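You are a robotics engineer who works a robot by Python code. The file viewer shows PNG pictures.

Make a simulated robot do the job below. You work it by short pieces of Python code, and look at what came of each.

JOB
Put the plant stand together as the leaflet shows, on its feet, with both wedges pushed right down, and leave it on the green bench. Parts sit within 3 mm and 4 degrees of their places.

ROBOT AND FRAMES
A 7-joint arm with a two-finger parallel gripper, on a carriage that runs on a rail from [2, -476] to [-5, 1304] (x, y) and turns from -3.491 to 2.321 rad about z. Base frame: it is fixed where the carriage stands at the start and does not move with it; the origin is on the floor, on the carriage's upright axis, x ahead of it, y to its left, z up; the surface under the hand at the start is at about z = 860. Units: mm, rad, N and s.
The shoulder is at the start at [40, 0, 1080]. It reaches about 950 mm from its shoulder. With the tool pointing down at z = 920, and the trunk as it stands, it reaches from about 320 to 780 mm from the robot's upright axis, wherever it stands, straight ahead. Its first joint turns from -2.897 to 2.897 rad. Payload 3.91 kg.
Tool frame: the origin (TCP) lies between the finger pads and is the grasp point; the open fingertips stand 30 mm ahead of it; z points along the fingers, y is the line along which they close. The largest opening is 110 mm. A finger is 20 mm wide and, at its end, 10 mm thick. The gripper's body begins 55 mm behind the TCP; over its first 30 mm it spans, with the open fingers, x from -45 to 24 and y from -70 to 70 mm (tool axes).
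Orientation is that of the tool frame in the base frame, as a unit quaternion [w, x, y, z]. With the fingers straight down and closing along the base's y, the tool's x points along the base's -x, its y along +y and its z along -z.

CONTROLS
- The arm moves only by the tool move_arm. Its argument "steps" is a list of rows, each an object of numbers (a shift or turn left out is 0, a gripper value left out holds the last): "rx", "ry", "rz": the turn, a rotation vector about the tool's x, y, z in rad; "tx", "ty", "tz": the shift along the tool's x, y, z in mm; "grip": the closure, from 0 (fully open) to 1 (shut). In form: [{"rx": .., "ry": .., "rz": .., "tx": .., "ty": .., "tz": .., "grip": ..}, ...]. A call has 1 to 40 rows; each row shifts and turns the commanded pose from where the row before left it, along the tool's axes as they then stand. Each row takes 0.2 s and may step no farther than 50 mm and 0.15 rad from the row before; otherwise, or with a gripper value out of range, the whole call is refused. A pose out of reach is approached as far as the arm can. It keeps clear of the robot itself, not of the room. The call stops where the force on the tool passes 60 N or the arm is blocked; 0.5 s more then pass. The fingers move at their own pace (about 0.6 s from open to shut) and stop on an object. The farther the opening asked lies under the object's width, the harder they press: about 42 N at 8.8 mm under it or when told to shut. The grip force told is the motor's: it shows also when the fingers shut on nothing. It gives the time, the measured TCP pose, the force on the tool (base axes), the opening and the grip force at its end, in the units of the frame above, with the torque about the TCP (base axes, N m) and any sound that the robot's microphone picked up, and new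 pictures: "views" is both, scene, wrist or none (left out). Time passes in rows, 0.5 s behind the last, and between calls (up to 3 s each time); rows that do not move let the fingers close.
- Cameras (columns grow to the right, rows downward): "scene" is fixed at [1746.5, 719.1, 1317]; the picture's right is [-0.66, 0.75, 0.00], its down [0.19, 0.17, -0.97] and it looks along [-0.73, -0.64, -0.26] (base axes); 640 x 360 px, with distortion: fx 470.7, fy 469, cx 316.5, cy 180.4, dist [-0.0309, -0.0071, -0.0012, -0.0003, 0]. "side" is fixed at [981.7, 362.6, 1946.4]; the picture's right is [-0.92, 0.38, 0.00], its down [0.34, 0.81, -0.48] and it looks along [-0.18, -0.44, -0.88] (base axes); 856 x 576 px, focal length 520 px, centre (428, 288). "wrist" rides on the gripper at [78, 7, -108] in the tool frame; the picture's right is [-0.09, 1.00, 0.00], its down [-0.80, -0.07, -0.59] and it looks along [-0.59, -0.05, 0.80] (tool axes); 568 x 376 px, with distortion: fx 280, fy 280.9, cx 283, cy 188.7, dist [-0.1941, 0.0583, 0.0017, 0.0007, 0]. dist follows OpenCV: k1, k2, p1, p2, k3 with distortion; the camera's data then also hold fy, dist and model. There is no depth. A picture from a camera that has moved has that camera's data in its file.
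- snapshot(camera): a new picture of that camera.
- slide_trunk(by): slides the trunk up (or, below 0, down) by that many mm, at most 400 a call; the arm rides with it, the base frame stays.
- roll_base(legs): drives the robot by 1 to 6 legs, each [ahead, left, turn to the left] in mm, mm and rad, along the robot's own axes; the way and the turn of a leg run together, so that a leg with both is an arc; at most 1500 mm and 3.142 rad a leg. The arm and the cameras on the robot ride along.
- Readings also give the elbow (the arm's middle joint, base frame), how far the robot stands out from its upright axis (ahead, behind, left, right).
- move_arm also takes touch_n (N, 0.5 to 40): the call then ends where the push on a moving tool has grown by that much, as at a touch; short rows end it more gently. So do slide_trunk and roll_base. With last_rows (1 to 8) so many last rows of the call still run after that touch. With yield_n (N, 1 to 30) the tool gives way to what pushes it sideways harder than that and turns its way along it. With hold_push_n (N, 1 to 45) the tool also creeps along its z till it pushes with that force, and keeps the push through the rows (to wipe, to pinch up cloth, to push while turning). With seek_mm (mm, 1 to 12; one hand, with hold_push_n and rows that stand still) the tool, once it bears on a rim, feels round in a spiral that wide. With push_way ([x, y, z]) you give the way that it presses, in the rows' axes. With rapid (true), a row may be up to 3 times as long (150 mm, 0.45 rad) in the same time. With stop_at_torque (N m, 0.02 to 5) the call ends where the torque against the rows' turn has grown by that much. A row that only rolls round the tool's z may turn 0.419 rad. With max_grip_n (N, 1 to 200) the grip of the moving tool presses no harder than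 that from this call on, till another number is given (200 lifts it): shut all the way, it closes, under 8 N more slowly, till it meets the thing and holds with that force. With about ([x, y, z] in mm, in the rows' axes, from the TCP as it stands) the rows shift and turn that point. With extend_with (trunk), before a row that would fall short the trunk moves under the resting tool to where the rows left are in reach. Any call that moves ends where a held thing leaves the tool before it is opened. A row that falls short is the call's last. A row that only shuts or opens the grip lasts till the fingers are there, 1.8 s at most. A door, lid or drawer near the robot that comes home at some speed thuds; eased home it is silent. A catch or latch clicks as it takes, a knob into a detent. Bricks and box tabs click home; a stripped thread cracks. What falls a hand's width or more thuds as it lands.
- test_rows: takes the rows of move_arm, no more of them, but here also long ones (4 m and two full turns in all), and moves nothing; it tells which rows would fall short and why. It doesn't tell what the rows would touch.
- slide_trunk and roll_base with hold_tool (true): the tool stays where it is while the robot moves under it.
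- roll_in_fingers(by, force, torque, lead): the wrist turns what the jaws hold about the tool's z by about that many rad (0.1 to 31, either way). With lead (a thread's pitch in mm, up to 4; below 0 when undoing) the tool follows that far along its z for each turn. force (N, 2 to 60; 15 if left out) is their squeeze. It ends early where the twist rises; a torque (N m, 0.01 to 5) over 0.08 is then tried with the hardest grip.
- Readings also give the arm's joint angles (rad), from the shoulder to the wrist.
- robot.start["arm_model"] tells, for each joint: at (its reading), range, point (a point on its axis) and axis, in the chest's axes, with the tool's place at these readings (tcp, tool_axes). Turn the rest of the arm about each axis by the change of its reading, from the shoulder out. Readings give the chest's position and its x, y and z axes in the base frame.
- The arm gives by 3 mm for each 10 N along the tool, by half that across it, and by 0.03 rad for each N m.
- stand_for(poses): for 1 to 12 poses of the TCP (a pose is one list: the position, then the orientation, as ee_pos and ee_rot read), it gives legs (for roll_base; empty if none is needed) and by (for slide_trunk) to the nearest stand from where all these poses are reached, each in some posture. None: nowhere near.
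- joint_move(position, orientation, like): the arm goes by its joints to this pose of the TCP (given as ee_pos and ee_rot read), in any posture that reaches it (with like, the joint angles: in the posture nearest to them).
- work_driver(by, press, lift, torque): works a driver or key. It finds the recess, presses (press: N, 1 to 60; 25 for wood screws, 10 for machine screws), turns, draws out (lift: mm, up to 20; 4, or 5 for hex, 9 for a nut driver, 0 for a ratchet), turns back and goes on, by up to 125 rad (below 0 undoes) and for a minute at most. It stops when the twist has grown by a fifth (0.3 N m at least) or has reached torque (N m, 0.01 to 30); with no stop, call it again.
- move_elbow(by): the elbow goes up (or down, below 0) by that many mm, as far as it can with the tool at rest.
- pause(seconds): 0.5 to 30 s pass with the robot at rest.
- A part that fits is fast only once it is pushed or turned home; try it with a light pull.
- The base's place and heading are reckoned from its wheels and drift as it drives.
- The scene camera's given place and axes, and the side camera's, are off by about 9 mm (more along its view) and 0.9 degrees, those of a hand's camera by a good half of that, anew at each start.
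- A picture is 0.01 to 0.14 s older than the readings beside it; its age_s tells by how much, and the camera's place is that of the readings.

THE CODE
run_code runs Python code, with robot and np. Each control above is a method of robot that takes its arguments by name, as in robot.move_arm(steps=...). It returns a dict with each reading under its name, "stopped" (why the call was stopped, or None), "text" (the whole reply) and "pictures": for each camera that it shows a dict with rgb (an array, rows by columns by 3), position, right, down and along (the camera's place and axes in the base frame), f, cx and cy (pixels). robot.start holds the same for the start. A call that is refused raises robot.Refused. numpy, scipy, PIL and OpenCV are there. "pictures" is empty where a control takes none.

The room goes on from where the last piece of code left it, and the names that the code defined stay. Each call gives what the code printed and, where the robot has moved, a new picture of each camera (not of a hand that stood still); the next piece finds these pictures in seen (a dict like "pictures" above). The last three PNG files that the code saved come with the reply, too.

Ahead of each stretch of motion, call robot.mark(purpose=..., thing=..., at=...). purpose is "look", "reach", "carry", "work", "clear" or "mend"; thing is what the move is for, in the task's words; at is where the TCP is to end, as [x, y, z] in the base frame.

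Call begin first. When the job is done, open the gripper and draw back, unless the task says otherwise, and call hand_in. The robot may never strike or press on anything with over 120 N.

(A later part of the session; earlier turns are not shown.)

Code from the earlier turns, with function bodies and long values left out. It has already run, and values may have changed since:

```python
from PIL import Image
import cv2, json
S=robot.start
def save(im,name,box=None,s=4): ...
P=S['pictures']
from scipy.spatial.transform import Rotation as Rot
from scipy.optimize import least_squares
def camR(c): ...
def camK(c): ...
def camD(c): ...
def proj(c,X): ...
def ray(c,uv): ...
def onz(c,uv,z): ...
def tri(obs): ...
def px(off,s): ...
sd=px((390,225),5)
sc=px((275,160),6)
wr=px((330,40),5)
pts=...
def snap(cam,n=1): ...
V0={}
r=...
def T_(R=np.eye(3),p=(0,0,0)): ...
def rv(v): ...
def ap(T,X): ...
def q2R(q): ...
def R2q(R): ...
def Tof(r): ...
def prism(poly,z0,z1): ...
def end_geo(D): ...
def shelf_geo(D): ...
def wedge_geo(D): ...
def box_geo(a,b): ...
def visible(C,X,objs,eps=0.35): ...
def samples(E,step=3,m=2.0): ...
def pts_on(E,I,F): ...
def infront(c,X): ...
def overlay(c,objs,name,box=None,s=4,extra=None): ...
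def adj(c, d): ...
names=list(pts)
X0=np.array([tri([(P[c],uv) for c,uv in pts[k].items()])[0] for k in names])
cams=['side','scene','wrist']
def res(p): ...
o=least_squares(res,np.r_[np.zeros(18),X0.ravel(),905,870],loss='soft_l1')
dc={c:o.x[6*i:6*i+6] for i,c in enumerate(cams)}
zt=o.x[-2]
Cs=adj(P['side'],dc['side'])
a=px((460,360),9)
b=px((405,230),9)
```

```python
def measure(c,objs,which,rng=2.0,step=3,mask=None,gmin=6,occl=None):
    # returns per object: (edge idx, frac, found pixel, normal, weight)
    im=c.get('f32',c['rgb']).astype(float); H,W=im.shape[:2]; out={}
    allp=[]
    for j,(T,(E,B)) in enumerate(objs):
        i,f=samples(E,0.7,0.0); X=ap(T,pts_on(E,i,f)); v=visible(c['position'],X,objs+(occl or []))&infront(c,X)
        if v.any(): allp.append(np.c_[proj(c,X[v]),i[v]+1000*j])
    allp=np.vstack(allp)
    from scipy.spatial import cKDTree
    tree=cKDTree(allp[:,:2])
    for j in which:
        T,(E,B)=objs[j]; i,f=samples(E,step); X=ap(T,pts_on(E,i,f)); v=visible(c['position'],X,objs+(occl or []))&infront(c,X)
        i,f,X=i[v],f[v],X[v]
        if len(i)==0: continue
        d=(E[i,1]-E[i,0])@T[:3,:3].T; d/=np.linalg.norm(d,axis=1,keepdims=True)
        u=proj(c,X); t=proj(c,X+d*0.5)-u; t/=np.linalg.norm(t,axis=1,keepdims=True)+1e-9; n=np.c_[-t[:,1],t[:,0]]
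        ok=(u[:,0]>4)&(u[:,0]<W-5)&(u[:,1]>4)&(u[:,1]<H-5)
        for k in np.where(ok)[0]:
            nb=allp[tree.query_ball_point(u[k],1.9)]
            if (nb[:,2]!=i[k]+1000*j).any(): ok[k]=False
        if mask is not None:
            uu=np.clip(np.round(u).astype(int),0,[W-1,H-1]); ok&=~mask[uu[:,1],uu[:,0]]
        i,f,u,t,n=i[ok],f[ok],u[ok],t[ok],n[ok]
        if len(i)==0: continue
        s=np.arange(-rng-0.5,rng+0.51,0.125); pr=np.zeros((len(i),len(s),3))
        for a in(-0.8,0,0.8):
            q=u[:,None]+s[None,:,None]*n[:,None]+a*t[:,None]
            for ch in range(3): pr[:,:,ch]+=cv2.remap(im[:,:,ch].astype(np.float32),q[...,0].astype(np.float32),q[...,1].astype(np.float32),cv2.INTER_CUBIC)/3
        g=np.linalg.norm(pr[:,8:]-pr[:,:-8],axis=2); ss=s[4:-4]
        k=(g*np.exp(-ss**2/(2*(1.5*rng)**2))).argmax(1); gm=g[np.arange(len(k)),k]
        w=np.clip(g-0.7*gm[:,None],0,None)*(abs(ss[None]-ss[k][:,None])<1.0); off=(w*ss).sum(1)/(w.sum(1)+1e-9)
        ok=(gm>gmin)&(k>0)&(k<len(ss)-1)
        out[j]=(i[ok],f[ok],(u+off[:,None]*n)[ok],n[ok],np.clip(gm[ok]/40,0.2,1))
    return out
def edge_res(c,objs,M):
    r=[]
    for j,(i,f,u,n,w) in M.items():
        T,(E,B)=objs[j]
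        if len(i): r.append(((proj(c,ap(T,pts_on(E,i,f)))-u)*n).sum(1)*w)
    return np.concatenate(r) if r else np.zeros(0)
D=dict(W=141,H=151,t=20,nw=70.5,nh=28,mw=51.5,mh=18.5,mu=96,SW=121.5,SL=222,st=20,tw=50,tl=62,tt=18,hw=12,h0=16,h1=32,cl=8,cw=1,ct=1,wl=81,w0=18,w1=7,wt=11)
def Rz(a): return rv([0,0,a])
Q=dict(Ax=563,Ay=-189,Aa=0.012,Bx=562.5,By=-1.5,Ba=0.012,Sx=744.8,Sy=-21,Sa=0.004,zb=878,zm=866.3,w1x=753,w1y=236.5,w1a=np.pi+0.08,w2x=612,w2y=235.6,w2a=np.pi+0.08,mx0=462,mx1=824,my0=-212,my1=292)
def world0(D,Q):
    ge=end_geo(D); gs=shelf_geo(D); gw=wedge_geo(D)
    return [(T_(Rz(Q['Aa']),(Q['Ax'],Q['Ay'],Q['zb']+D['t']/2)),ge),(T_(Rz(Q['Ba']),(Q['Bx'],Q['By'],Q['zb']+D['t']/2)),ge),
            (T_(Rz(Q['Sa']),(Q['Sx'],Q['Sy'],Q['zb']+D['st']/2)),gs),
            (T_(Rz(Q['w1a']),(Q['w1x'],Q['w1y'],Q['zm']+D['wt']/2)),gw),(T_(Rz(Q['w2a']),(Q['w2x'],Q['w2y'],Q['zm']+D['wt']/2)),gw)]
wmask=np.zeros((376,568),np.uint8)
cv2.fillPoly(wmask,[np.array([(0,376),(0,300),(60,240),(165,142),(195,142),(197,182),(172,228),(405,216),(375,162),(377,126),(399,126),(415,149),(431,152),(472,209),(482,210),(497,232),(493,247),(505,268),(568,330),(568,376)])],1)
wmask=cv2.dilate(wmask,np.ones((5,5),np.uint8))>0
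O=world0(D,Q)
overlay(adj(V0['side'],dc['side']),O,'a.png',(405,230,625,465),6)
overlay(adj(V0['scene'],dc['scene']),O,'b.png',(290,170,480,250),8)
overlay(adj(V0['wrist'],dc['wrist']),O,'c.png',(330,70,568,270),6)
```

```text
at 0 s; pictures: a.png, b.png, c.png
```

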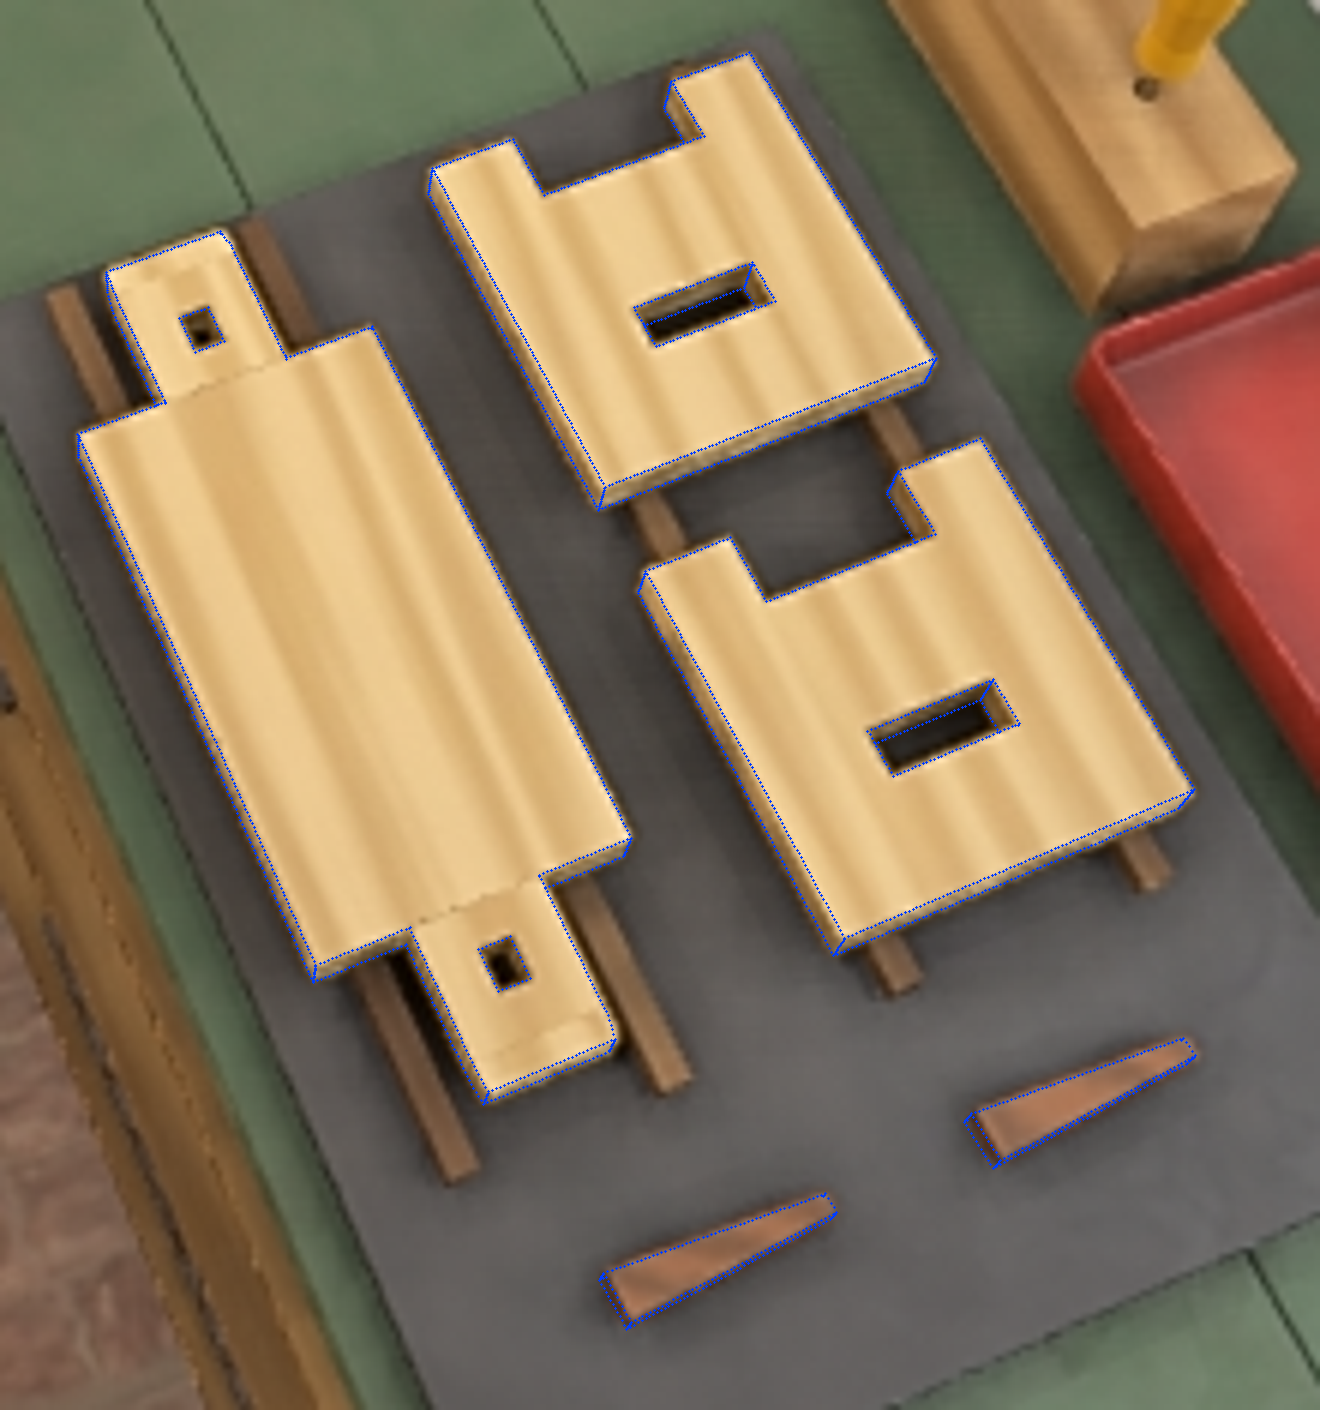

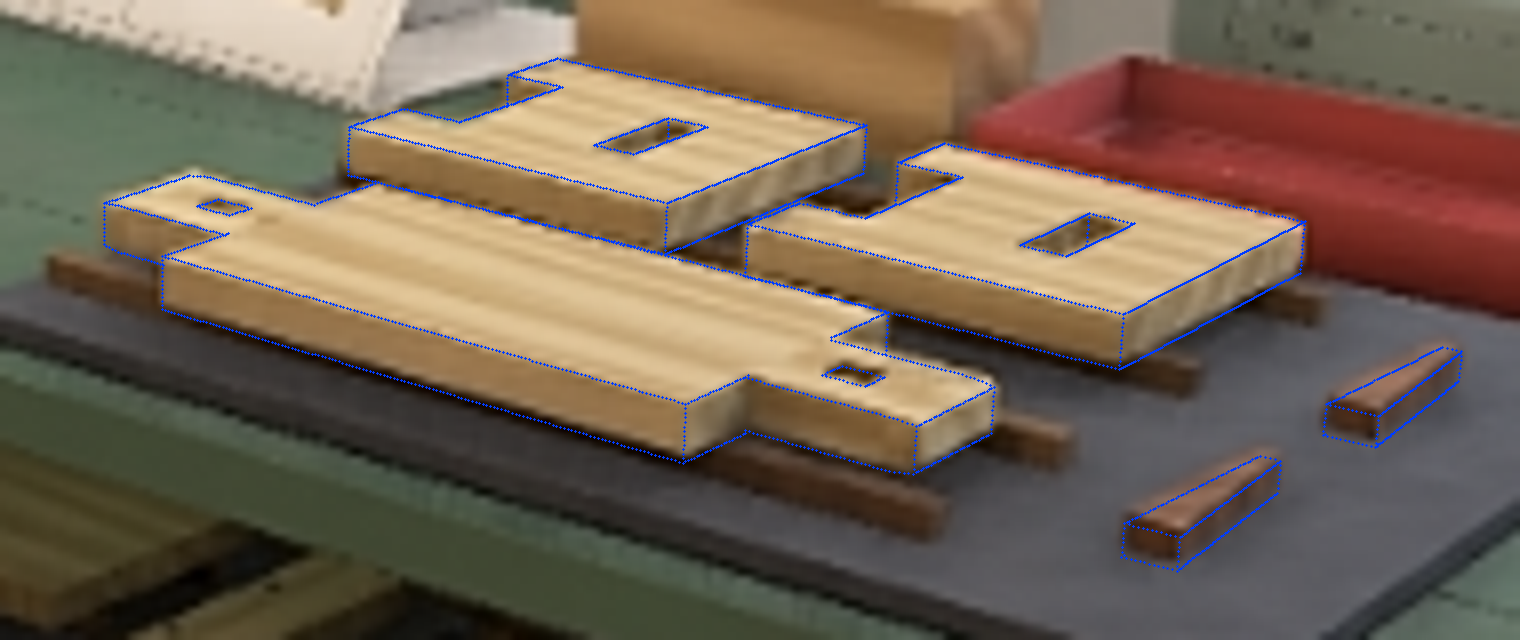

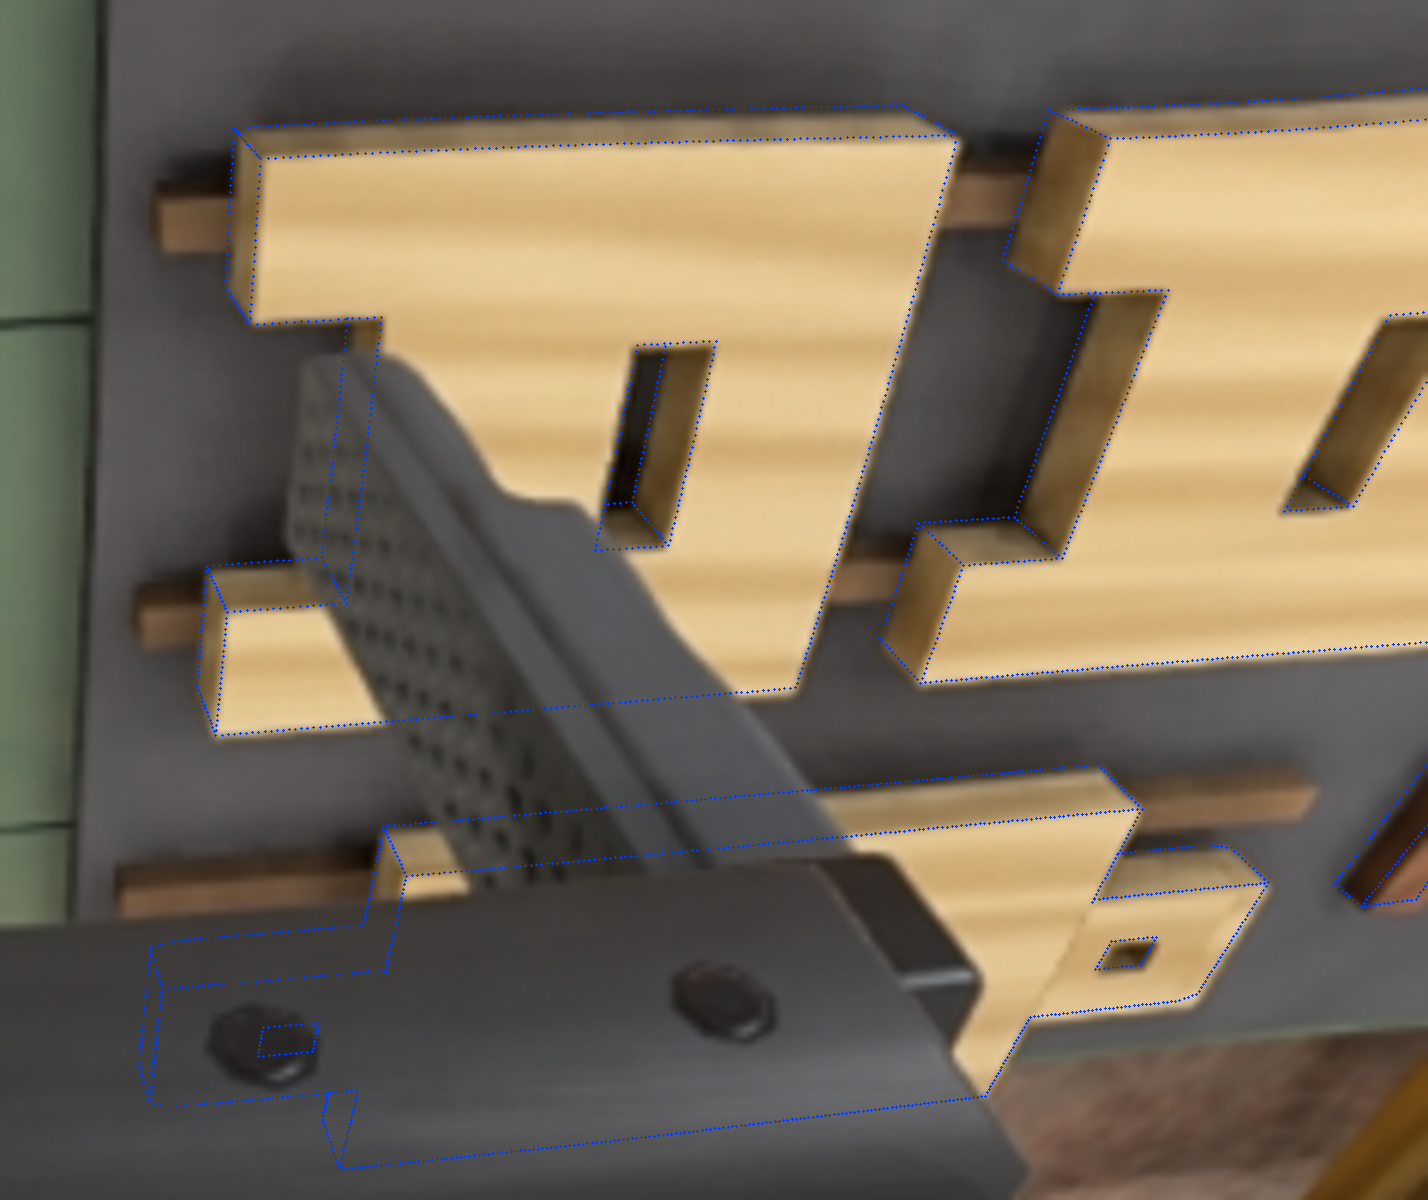

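```python
Dk=[k for k in D if k not in('cl',)]
Qk=[k for k in Q if not k.startswith('m')]
def fit0(D,Q,dc,iters=4):
    for it in range(iters):
        O=world0(D,Q)
        Ms={c:measure(adj(V0[c],dc[c]),O,range(5),rng=1.5,mask=wmask if c=='wrist' else None) for c in cams}
        def unp(p):
            d=dict(D);q=dict(Q); d.update(zip(Dk,p[18:18+len(Dk)])); q.update(zip(Qk,p[18+len(Dk):])); return d,q,{c:p[6*i:6*i+6] for i,c in enumerate(cams)}
        p0=np.r_[np.concatenate([dc[c] for c in cams]),[D[k] for k in Dk],[Q[k] for k in Qk]]
        def res(p):
            d,q,c_=unp(p); O=world0(d,q)
            r=[edge_res(adj(V0[c],c_[c]),O,Ms[c])/0.3 for c in cams]
            for c,s in zip(cams,[1,1,.55]): r.append(c_[c]/(np.array([4.5,4.5,7,9,9,9])*s))
            r.append((p[18:]-p0[18:])/5)
            return np.concatenate(r)
        o=least_squares(res,p0,loss='soft_l1',x_scale='jac',max_nfev=15); D,Q,dc=unp(o.x)
        print(it,o.cost,len(o.fun),np.std(o.fun)*0.3)
    return D,Q,dc
D,Q,dc=fit0(D,Q,dc)
print({k:round(float(v),2) for k,v in D.items()}); print({k:round(float(v),3) for k,v in Q.items()}); print(dc)
O=world0(D,Q)
overlay(adj(V0['side'],dc['side']),O,'a.png',(405,230,625,465),6)
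overlay(adj(V0['scene'],dc['scene']),O,'b.png',(290,170,480,250),8)
```

```text
0 210.10613235267894 2241 0.16968896449828338
1 145.92483024608651 2208 0.11701372619229969
2 143.58983736145294 2208 0.11551617280703053
3 144.08579432511522 2210 0.11572832579398634
{'W': 142.07, 'H': 152.15, 't': 17.5, 'nw': 70.83, 'nh': 28.28, 'mw': 51.2, 'mh': 18.69, 'mu': 95.59, 'SW': 121.81, 'SL': 223.33, 'st': 17.38, 'tw': 50.92, 'tl': 62.62, 'tt': 18.08, 'hw': 12.57, 'h0': 15.5, 'h1': 31.92, 'cl': 8.0, 'cw': 2.25, 'ct': 1.82, 'wl': 81.15, 'w0': 18.19, 'w1': 7.76, 'wt': 11.77}
{'Ax': 562.521, 'Ay': -188.282, 'Aa': 0.004, 'Bx': 561.583, 'By': -0.8, 'Ba': 0.003, 'Sx': 743.831, 'Sy': -20.38, 'Sa': 0.004, 'zb': 877.653, 'zm': 864.94, 'w1x': 751.607, 'w1y': 237.183, 'w1a': 3.211, 'w2x': 609.978, 'w2y': 236.502, 'w2a': 3.211, 'mx0': 462.0, 'mx1': 824.0, 'my0': -212.0, 'my1': 292.0}
{'side': array([ 4.21,  0.41, -3.49, -5.81, -4.74, -3.11]), 'scene': array([-5.46,  8.52,  4.25, -8.93,  4.45, -7.92]), 'wrist': array([ 0.17,  0.84, -1.7 ,  5.34,  0.39, -4.13])}
at 0 s; pictures: a.png, b.png
```

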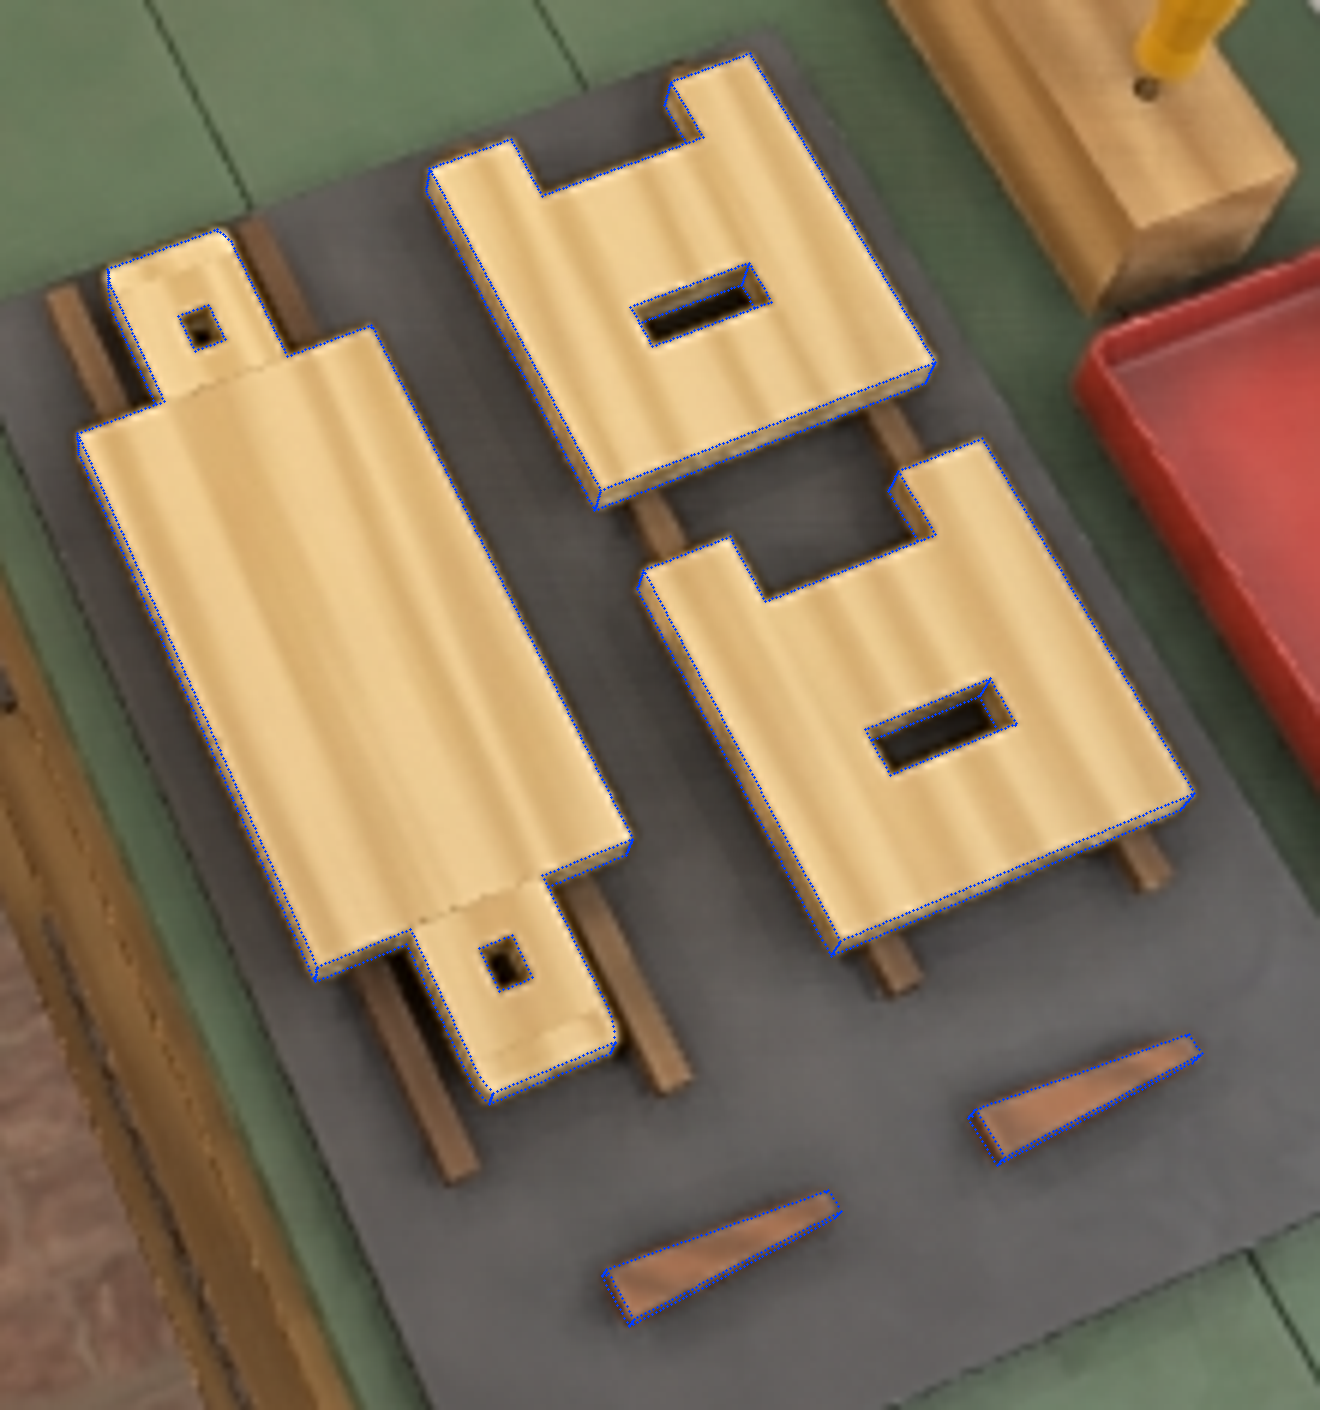

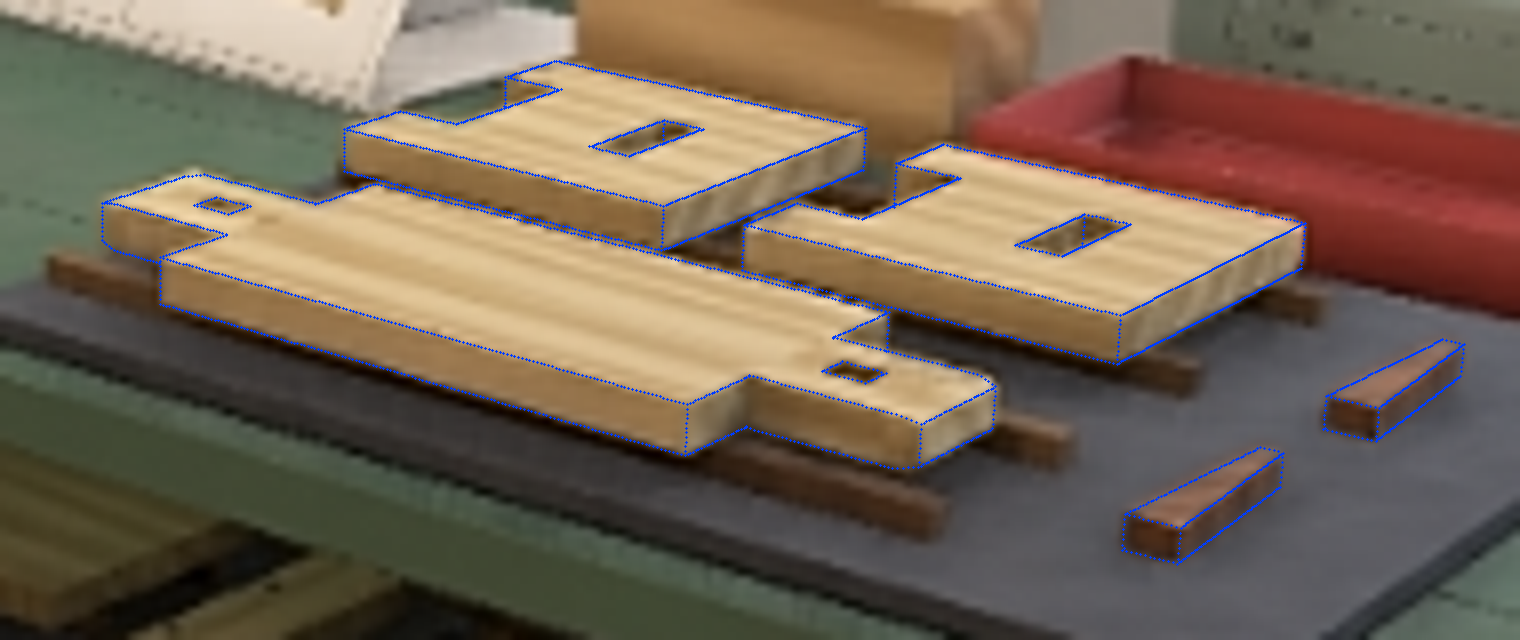

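```python
Cs=adj(V0['side'],dc['side']); Cc=adj(V0['scene'],dc['scene']); Cw=adj(V0['wrist'],dc['wrist'])
s1=px((440,0),5); c1=px((250,85),9)
for n,a_,b_ in [('leaf BL',s1(70,522),c1(100,707)),('leaf BR',s1(342,1090),c1(778,888)),('leaf TL',s1(375,55),c1(342,103)),('leaf TR',s1(746,645),c1(1045,180)),
   ('drv top',(594,173),(382,121)),('drv2 top',(614,213),(404,132)),('block c1',sd(1024,213),sc(808,70)),('block c2',sd(1156,163),sc(868,48)),('tray',sd(980,320),sc(822,150))]:
    print(n,*tri([(Cs,a_),(Cc,b_)]))
w6=px((330,70),6)
print('battens ylo',onz(Cw,[w6(160,197),w6(163,252),w6(142,605),w6(143,647),w6(122,884)],Q['zb']))
print('battens yhi',onz(Cs,[a(178,600),a(228,583),a(497,470),a(545,447),a(840,320),a(888,298),a(1220,168),a(1266,143)],Q['zb']))
print('mat',onz(Cs,[sd(42,297),sd(501,1338),sd(1288,988),sd(720,48)],Q['zm']))
# rectified leaflet
BL=tri([(Cs,s1(70,522)),(Cc,c1(100,707))])[0];BR=tri([(Cs,s1(342,1090)),(Cc,c1(778,888))])[0];TL=tri([(Cs,s1(375,55)),(Cc,c1(342,103))])[0]
def rect(c,O_,ex,ey,w,h):
    u,v=np.meshgrid(np.linspace(0,1,w),np.linspace(0,1,h)); X=O_+u[...,None]*ex+v[...,None]*ey
    q=proj(c,X.reshape(-1,3)).reshape(h,w,2).astype(np.float32); return cv2.remap(c['rgb'],q[...,0],q[...,1],cv2.INTER_CUBIC)
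Image.fromarray(np.hstack([rect(c,TL,BR-BL,BL-TL,700,560) for c in (Cs,Cw)])).save('a.png')
```

```text
leaf BL [ 461.19 -715.72  853.68] [array([0.09, 0.06]), array([-0.07, -0.03])]
leaf BR [ 494.72 -286.49  855.98] [array([0.29, 0.2 ]), array([-0.25, -0.07])]
leaf TL [ 316.64 -695.38 1122.66] [array([-0.6 , -0.45]), array([0.41, 0.17])]
leaf TR [ 349.22 -272.22 1123.18] [array([-0.07, -0.05]), array([0.05, 0.01])]
drv top [ 366.83 -190.36 1074.1 ] [array([0.76, 0.52]), array([-0.56, -0.12])]
drv2 top [ 364.52  -99.33 1045.31] [array([-0.02, -0.01]), array([0.01, 0.  ])]
block c1 [404.38 -47.76 924.5 ] [array([0.04, 0.03]), array([-0.03, -0.  ])]
block c2 [334.53 -48.71 924.25] [array([-0.21, -0.14]), array([0.17, 0.02])]
tray [433.08 -19.79 889.71] [array([0.03, 0.03]), array([-0.03, -0.  ])]
battens ylo [[ 504.92 -204.95  877.65]
 [ 517.14 -203.77  877.65]
 [ 605.84 -203.86  877.65]
 [ 618.03 -202.89  877.65]
 [ 695.31 -203.52  877.65]]
battens yhi [[789.73 171.99 877.65]
 [777.59 172.79 877.65]
 [709.32 172.65 877.65]
 [696.67 172.04 877.65]
 [619.33 171.24 877.65]
 [606.4  170.82 877.65]
 [518.19 172.66 877.65]
 [504.88 171.41 877.65]]
mat [[ 825.81 -207.61  864.94]
 [ 822.23  293.54  864.94]
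 [ 461.61  293.24  864.94]
 [ 462.35 -212.27  864.94]]
at 0 s; pictures: a.png
```

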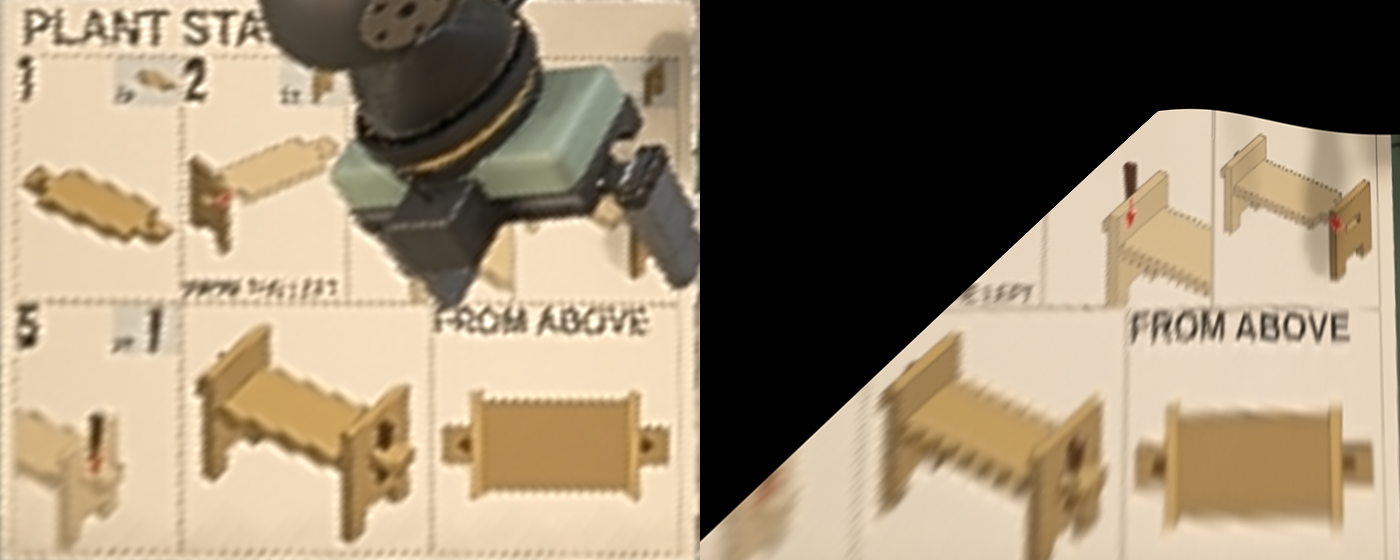

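```python
AM=S['arm_model']; q0=np.array(AM['at']); AP=np.array(AM['point']); AX=np.array(AM['axis']); AX/=np.linalg.norm(AX,axis=1,keepdims=True); QR=np.array(AM['range'])
Ttool0=T_(np.array(AM['tool_axes']).T,AM['tcp'])
def fk(q,chest=(0,-1,1080.6)):
    T=T_(p=chest); ps=[];axs=[]
    for i in range(7):
        ps.append(ap(T,AP[i])[0]); axs.append(T[:3,:3]@AX[i]); R=rv(AX[i]*(q[i]-q0[i])); T=T@T_(R,AP[i]-R@AP[i])
    return T@Ttool0,np.array(ps),np.array(axs)
def perr(T,Tg): return np.r_[Tg[:3,3]-T[:3,3],Rot.from_matrix(Tg[:3,:3]@T[:3,:3].T).as_rotvec()*300]
def ik(Tg,q,chest=(0,-1,1080.6),n=60):
    q=np.array(q,float)
    for _ in range(n):
        T,ps,axs=fk(q,chest); e=perr(T,Tg); J=np.r_[np.cross(axs,T[:3,3]-ps).T,axs.T*300]
        Ji=J.T@np.linalg.inv(J@J.T+25*np.eye(6)); g=np.zeros(7); g[2]=-0.1*q[2]
        dq=Ji@e+(np.eye(7)-Ji@J)@g; dq*=min(1,0.2/(abs(dq).max()+1e-9)); q=np.clip(q+dq,QR[:,0],QR[:,1])
    return q,np.linalg.norm(perr(fk(q,chest)[0],Tg))
def Rxz(x,z):
    z=np.array(z,float);z/=np.linalg.norm(z);x=np.array(x,float);x-=z*(x@z);x/=np.linalg.norm(x);return np.c_[x,np.cross(z,x),z]
def Rx(a): return rv([a,0,0])
def Ry(a): return rv([0,a,0])
def interp(Ta,Tb,f):
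    return T_(rv(Rot.from_matrix(Tb[:3,:3]@Ta[:3,:3].T).as_rotvec()*f)@Ta[:3,:3],Ta[:3,3]*(1-f)+Tb[:3,3]*f)
def rows_of(Ts,T0,grips=None):
    rows=[];Tp=T0
    for k,T in enumerate(Ts):
        d=np.linalg.inv(Tp)@T; r=Rot.from_matrix(d[:3,:3]).as_rotvec()
        row=dict(tx=float(d[0,3]),ty=float(d[1,3]),tz=float(d[2,3]),rx=float(r[0]),ry=float(r[1]),rz=float(r[2]))
        if grips is not None and grips[k] is not None: row['grip']=float(np.clip(grips[k],0,1))
        rows.append(row);Tp=T
    return rows
rad=np.radians
Rg=Rxz([0,1,0],[0,0,-1]); Rd=Rxz([-1,0,0],[0,0,-1])
keys=[('G1',T_(Rg,(744,-174,909))),('raise45',T_(Rx(-rad(45))@Rg,(700,-140,1110))),('T1',T_(Rx(-rad(90))@Rg,(562,-71,1190))),('G2',T_(Rg,(510,13,905))),('T2',T_(Rg,(510,-174,1245))),
('G3',T_(Rx(-rad(90))@Ry(-rad(20))@Rd,(558,-45,1156))),('piv45',T_(Rx(-rad(45))@Ry(-rad(20))@Rd,(558,-283,1175))),('piv0',T_(Ry(-rad(20))@Rd,(558,-466,1021))),('place',T_(Rz(-rad(20))@Ry(-rad(20))@Rd,(640,-510,1000))),
('w2pick',T_(Ry(rad(30))@Rd,(612,228,892))),('w2up',T_(Rd,(600,-100,1150))),('w2ins',T_(Rz(-rad(20))@Ry(-rad(60))@Rd,(620,-520,1050))),('F',T_(Rz(-rad(20))@Ry(-rad(20))@Rd,(730,-260,1000))),('w1pick',T_(Rd,(740,228,895))),('w1ins',T_(Rz(-rad(20))@Ry(-rad(90))@Rd,(705,-270,1040)))]
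q=q0;Tp=Tof(S)
for n,T in keys:
    for f in np.linspace(0.1,1,10): q,e=ik(interp(Tp,T,f),q,n=12)
    q,e=ik(T,q); Tp=T; ps=fk(q)[1]; print(n,q,round(e,1),'elbow',ps[3].round(),'wrist',ps[5].round())
print(robot.test_rows(steps=rows_of([k[1] for k in keys[:9]],Tof(S)))['text'])
```

```text
G1 [ 0.24  1.21 -0.    0.65  0.    1.28  1.33] 0.0 elbow [ 398.  -89. 1179.] wrist [ 744. -174. 1114.]
raise45 [-0.01  0.82 -0.    1.02 -0.8   1.39  1.77] 0.0 elbow [ 343.    2. 1313.] wrist [ 700.    5. 1255.]
T1 [-0.25  0.56 -0.    1.68 -1.41  1.77  2.25] 0.0 elbow [ 266.   57. 1383.] wrist [ 562.  134. 1190.]
G2 [-0.02  0.56  0.02  1.97 -0.02  0.61  1.61] 0.0 elbow [ 273.    3. 1383.] wrist [ 510.   13. 1110.]
T2 [ 0.35  0.27 -0.    1.36  0.    1.5   1.22] 0.0 elbow [ 171.  -49. 1436.] wrist [ 510. -174. 1450.]
G3 [-0.32  0.47 -0.    1.95 -1.59  1.55  0.85] 0.0 elbow [ 236.   64. 1402.] wrist [ 488.  148. 1156.]
piv45 [ 0.31  0.25  0.    1.78 -0.98  0.69  0.19] 0.0 elbow [ 166.  -42. 1439.] wrist [ 488. -147. 1311.]
piv0 [ 0.81  0.8   0.    1.17  0.3   0.95 -0.95] 0.0 elbow [ 247. -217. 1318.] wrist [ 488. -466. 1214.]
place [ 0.74  1.13 -0.    0.59  0.15  1.1  -0.43] 0.0 elbow [ 306. -243. 1208.] wrist [ 574. -486. 1193.]
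w2pick [-0.33  1.2   0.    0.79  0.16  1.65  0.3 ] 0.0 elbow [ 389.  117. 1182.] wrist [ 714.  228. 1070.]
w2up [ 0.17  0.48 -0.    1.32  0.    1.34 -0.17] 0.0 elbow [ 246.  -37. 1400.] wrist [ 600. -100. 1355.]
w2ins [ 0.86  0.79  0.03  1.37  1.57  0.4  -1.85] 0.0 elbow [ 235. -225. 1321.] wrist [ 453. -459. 1153.]
F [ 0.36  0.89 -0.01  1.06  0.01  0.84 -0.02] 0.0 elbow [ 339. -112. 1291.] wrist [ 664. -236. 1193.]
w1pick [-0.32  1.31  0.    0.48 -0.    1.35  0.32] 0.0 elbow [ 398.  116. 1142.] wrist [ 740.  228. 1100.]
w1ins [ 0.39  0.77 -0.    1.82 -0.06 -1.02  0.03] 0.0 elbow [ 309. -113. 1327.] wrist [ 512. -200. 1040.]
every row is in reach
at 0 s; pictures: scene, wrist, side
```

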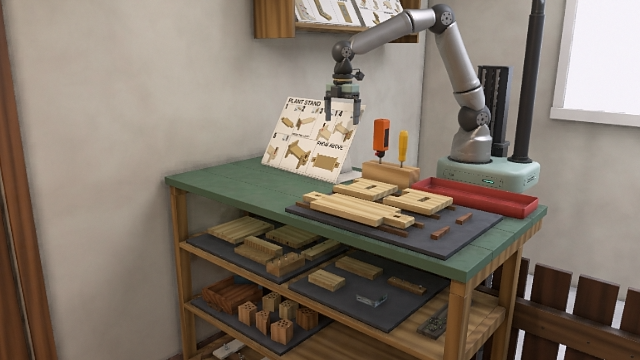

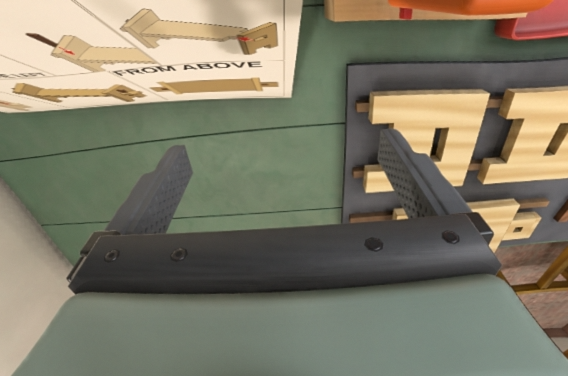

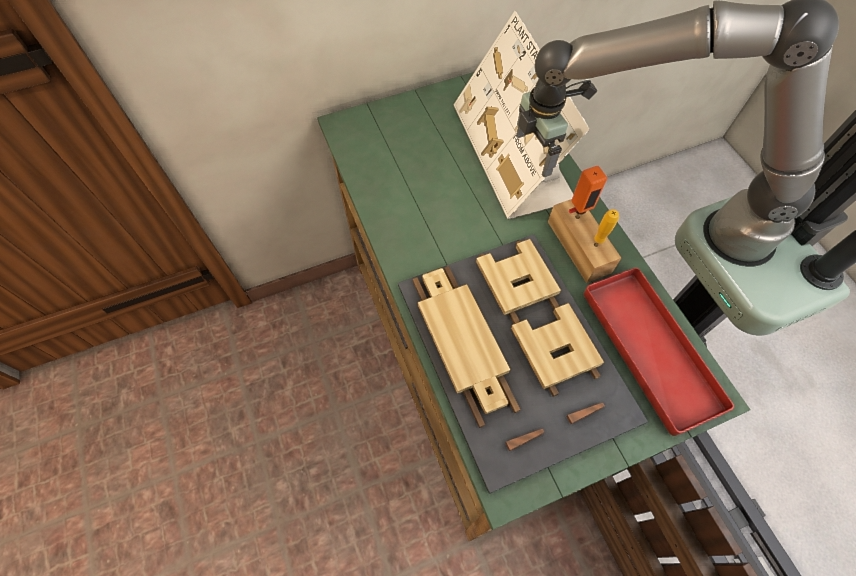

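```python
from scipy.interpolate import CubicSpline, PchipInterpolator
from scipy.spatial.transform import RotationSpline
ST={'r':S,'grip':0.0}; LOG=[]; VIEWS=[]
def cur(): return Tof(ST['r'])
def brief(r):
    T=Tof(r); print('t',r['t'],'pos',np.array(r['ee_pos']),'x',T[:3,0].round(3).tolist(),'z',T[:3,2].round(3).tolist(),'F',r['ft_force'],'M',r['wrist_torque'],'open',r['opening'],r['gripper_force'],'\n  q',r['joint angles'],'elbow',r['elbow'],'chest',r['chest position'],'stopped',r['stopped'])
    for l in r['text'].split('\n'):
        if not any(l.startswith(k) for k in('t:','ee_','ft_force:','wrist_torque:','opening','gripper_force','joint a','elbow:','trunk travel','robot x','stands out','chest')): print('  |',l)
def dense(Ts):
    # smooth curve through poses; returns f(s), s in 0..1
    d=[0]
    for a,b in zip(Ts[:-1],Ts[1:]):
        d.append(d[-1]+max(np.linalg.norm(a[:3,3]-b[:3,3]),200*Rot.from_matrix(b[:3,:3]@a[:3,:3].T).magnitude(),1e-3))
    d=np.array(d)/d[-1]
    if len(Ts)==2: return lambda s: interp(Ts[0],Ts[1],s)
    ps=PchipInterpolator(d,[T[:3,3] for T in Ts]); R0=Ts[len(Ts)//2][:3,:3]
    rs=PchipInterpolator(d,[Rot.from_matrix(T[:3,:3]@R0.T).as_rotvec() for T in Ts])
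    return lambda s: T_(rv(rs(s))@R0,ps(s))
def timed(f,v=35,w=0.11,ease=True,s0=0,s1=1):
    ss=np.linspace(s0,s1,200); Ts=[f(s) for s in ss]
    c=np.r_[0,np.cumsum([max(np.linalg.norm(a[:3,3]-b[:3,3])/v,Rot.from_matrix(b[:3,:3]@a[:3,:3].T).magnitude()/w,1e-9) for a,b in zip(Ts[:-1],Ts[1:])])]
    if ease and c[-1]>1.0:
        n=int(np.ceil(c[-1]+1.2)); wv=np.ones(n); wv[0]=wv[-1]=0.5
        if n>=6: wv[0]=wv[-1]=0.35; wv[1]=wv[-2]=0.8
    else: n=max(1,int(np.ceil(c[-1]))); wv=np.ones(n)
    return [f(np.interp(x,c,ss)) for x in np.cumsum(wv)/wv.sum()*c[-1]]
def run(Ts,grip=None,hold=0,T0=None,gs=(0,1),**kw):
    n=len(Ts); g=None
    if grip is not None:
        g=list(ST['grip']+(grip-ST['grip'])*np.clip((np.arange(1,n+1)/n-gs[0])/(gs[1]-gs[0]),0,1)); ST['grip']=grip
    rows=rows_of(Ts,cur() if T0 is None else T0,g)+[dict(tx=0.0)]*hold
    r=robot.move_arm(steps=rows,**kw); ST['r']=r; LOG.append({k:v for k,v in r.items() if k!='pictures'}); brief(r)
    e=np.linalg.inv(Ts[-1])@Tof(r); print('  rows',len(rows),'err',Tof(r)[:3,3]-Ts[-1][:3,3],(Rot.from_matrix(Tof(r)[:3,:3]@Ts[-1][:3,:3].T).as_rotvec()*1e3))
    return r
def go(way,v=35,w=0.11,**kw): return run(timed(dense([cur()]+list(way)),v,w),**kw)
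def look(tag,cs=('wrist','side','scene'),n=3):
    o={'tag':tag,'T':cur(),'open':ST['r']['opening']}
    for c in cs: o[c]=snap(c,n)[0]
    VIEWS.append(o); return o
def gfor(mm): return 1-mm/110
VIEWS.append(dict(tag='start',T=Tof(S),open=109.9,**V0))
robot.mark(purpose='reach',thing='shelf board (by its tenon)',at=[744,-174,909])
r=go([T_(Rz(-rad(35))@Rd,(610,-225,1085))],grip=gfor(95))
v=look('a1')
print(v['wrist']['position'],ap(cur(),[78,7,-108]))
```

```text
t 2.1 pos [ 609.2 -227.3 1086.9] x [-0.821, 0.571, 0.006] z [-0.006, 0.002, -1.0] F [0.5, 0.4, -0.4] M [-0.01, -0.03, 0.03] open 95.0 0.1 
  q [0.319, 0.642, -0.098, 1.23, 0.059, 1.274, 0.194] elbow [285.4, -82.8, 1360.4] chest [-0.2, -0.9, 1080.6] stopped None
  | joints allow a turn about the tool's z of: [3.142, -3.491]
  rows 7 err [-0.8 -2.3  1.9] [1.8  5.72 3.42]
[ 550.2 -174.9 1194.1] [[ 549.77 -177.23 1195.33]]
at 2 s; pictures: scene, wrist, side
```

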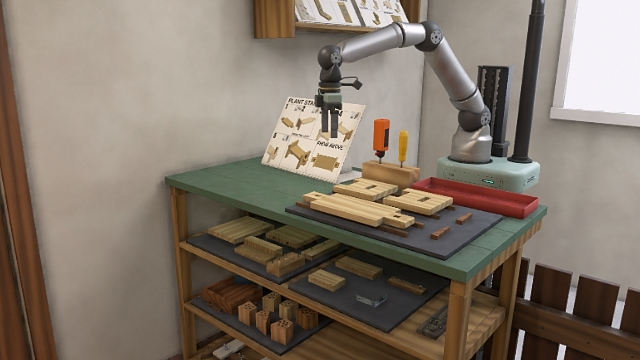

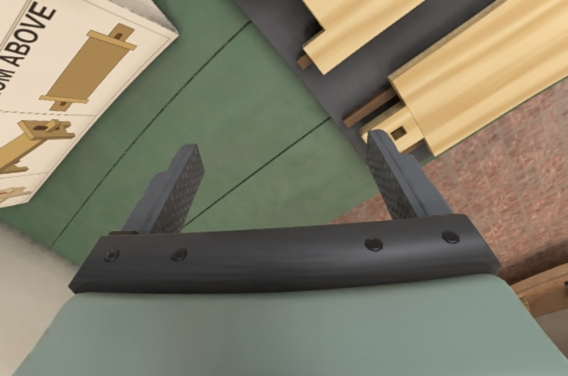

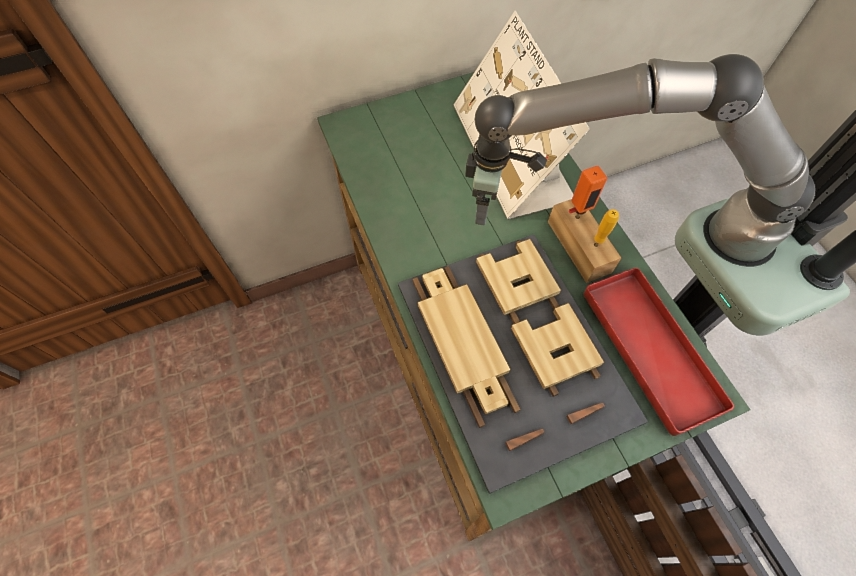

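```python
def Tcam(c): return T_(camR(c).T,c['position'])
HE=np.linalg.inv(Tof(S))@Tcam(P['wrist']); print(HE)
def settled(): return Tcam(robot.snapshot(camera='wrist')['pictures']['wrist'])@np.linalg.inv(HE)
def cur(): return settled()
def look(tag,cs=('wrist','side','scene'),n=3):
    o={'tag':tag,'open':ST['r']['opening']}
    for c in cs[::-1]: o[c]=snap(c,n)[0]
    o['T']=cur(); VIEWS.append(o); return o
T=cur(); print(T[:3,3],Rot.from_matrix(T[:3,:3]@(Rz(-rad(35))@Rd).T).as_rotvec()*1e3); VIEWS[-1]['T']=T
print(robot.snapshot(camera='wrist').keys())
r=go([T_(Rz(-rad(72))@Rd,(715,-183,1020))],grip=gfor(80))
v=look('a2'); print(v['T'][:3,3])
```

```text
[[  -0.09   -0.8    -0.59   76.51]
 [   1.     -0.07   -0.05    6.85]
 [   0.     -0.6     0.8  -108.7 ]
 [   0.      0.      0.      1.  ]]
[ 608.58 -224.24 1085.13] [0.6  4.11 1.57]
dict_keys(['stopped', 'text', 'taken', 'pictures'])
t 4.1 pos [ 716.7 -182.4 1020.2] x [-0.309, 0.951, 0.003] z [-0.0, 0.003, -1.0] F [0.3, 0.8, 0.9] M [0.0, 0.01, -0.01] open 80.3 0.0 
  q [0.188, 1.004, -0.204, 0.757, 0.175, 1.393, 0.929] elbow [372.0, -70.4, 1253.0] chest [-0.1, -0.9, 1080.6] stopped None
  | joints allow a turn about the tool's z of: [2.269, -4.189]
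  rows 8 err [1.7 0.6 0.2] [ 2.79  0.44 -0.37]
[ 717.38 -180.09 1020.2 ]
at 4 s; pictures: scene, wrist, side
```

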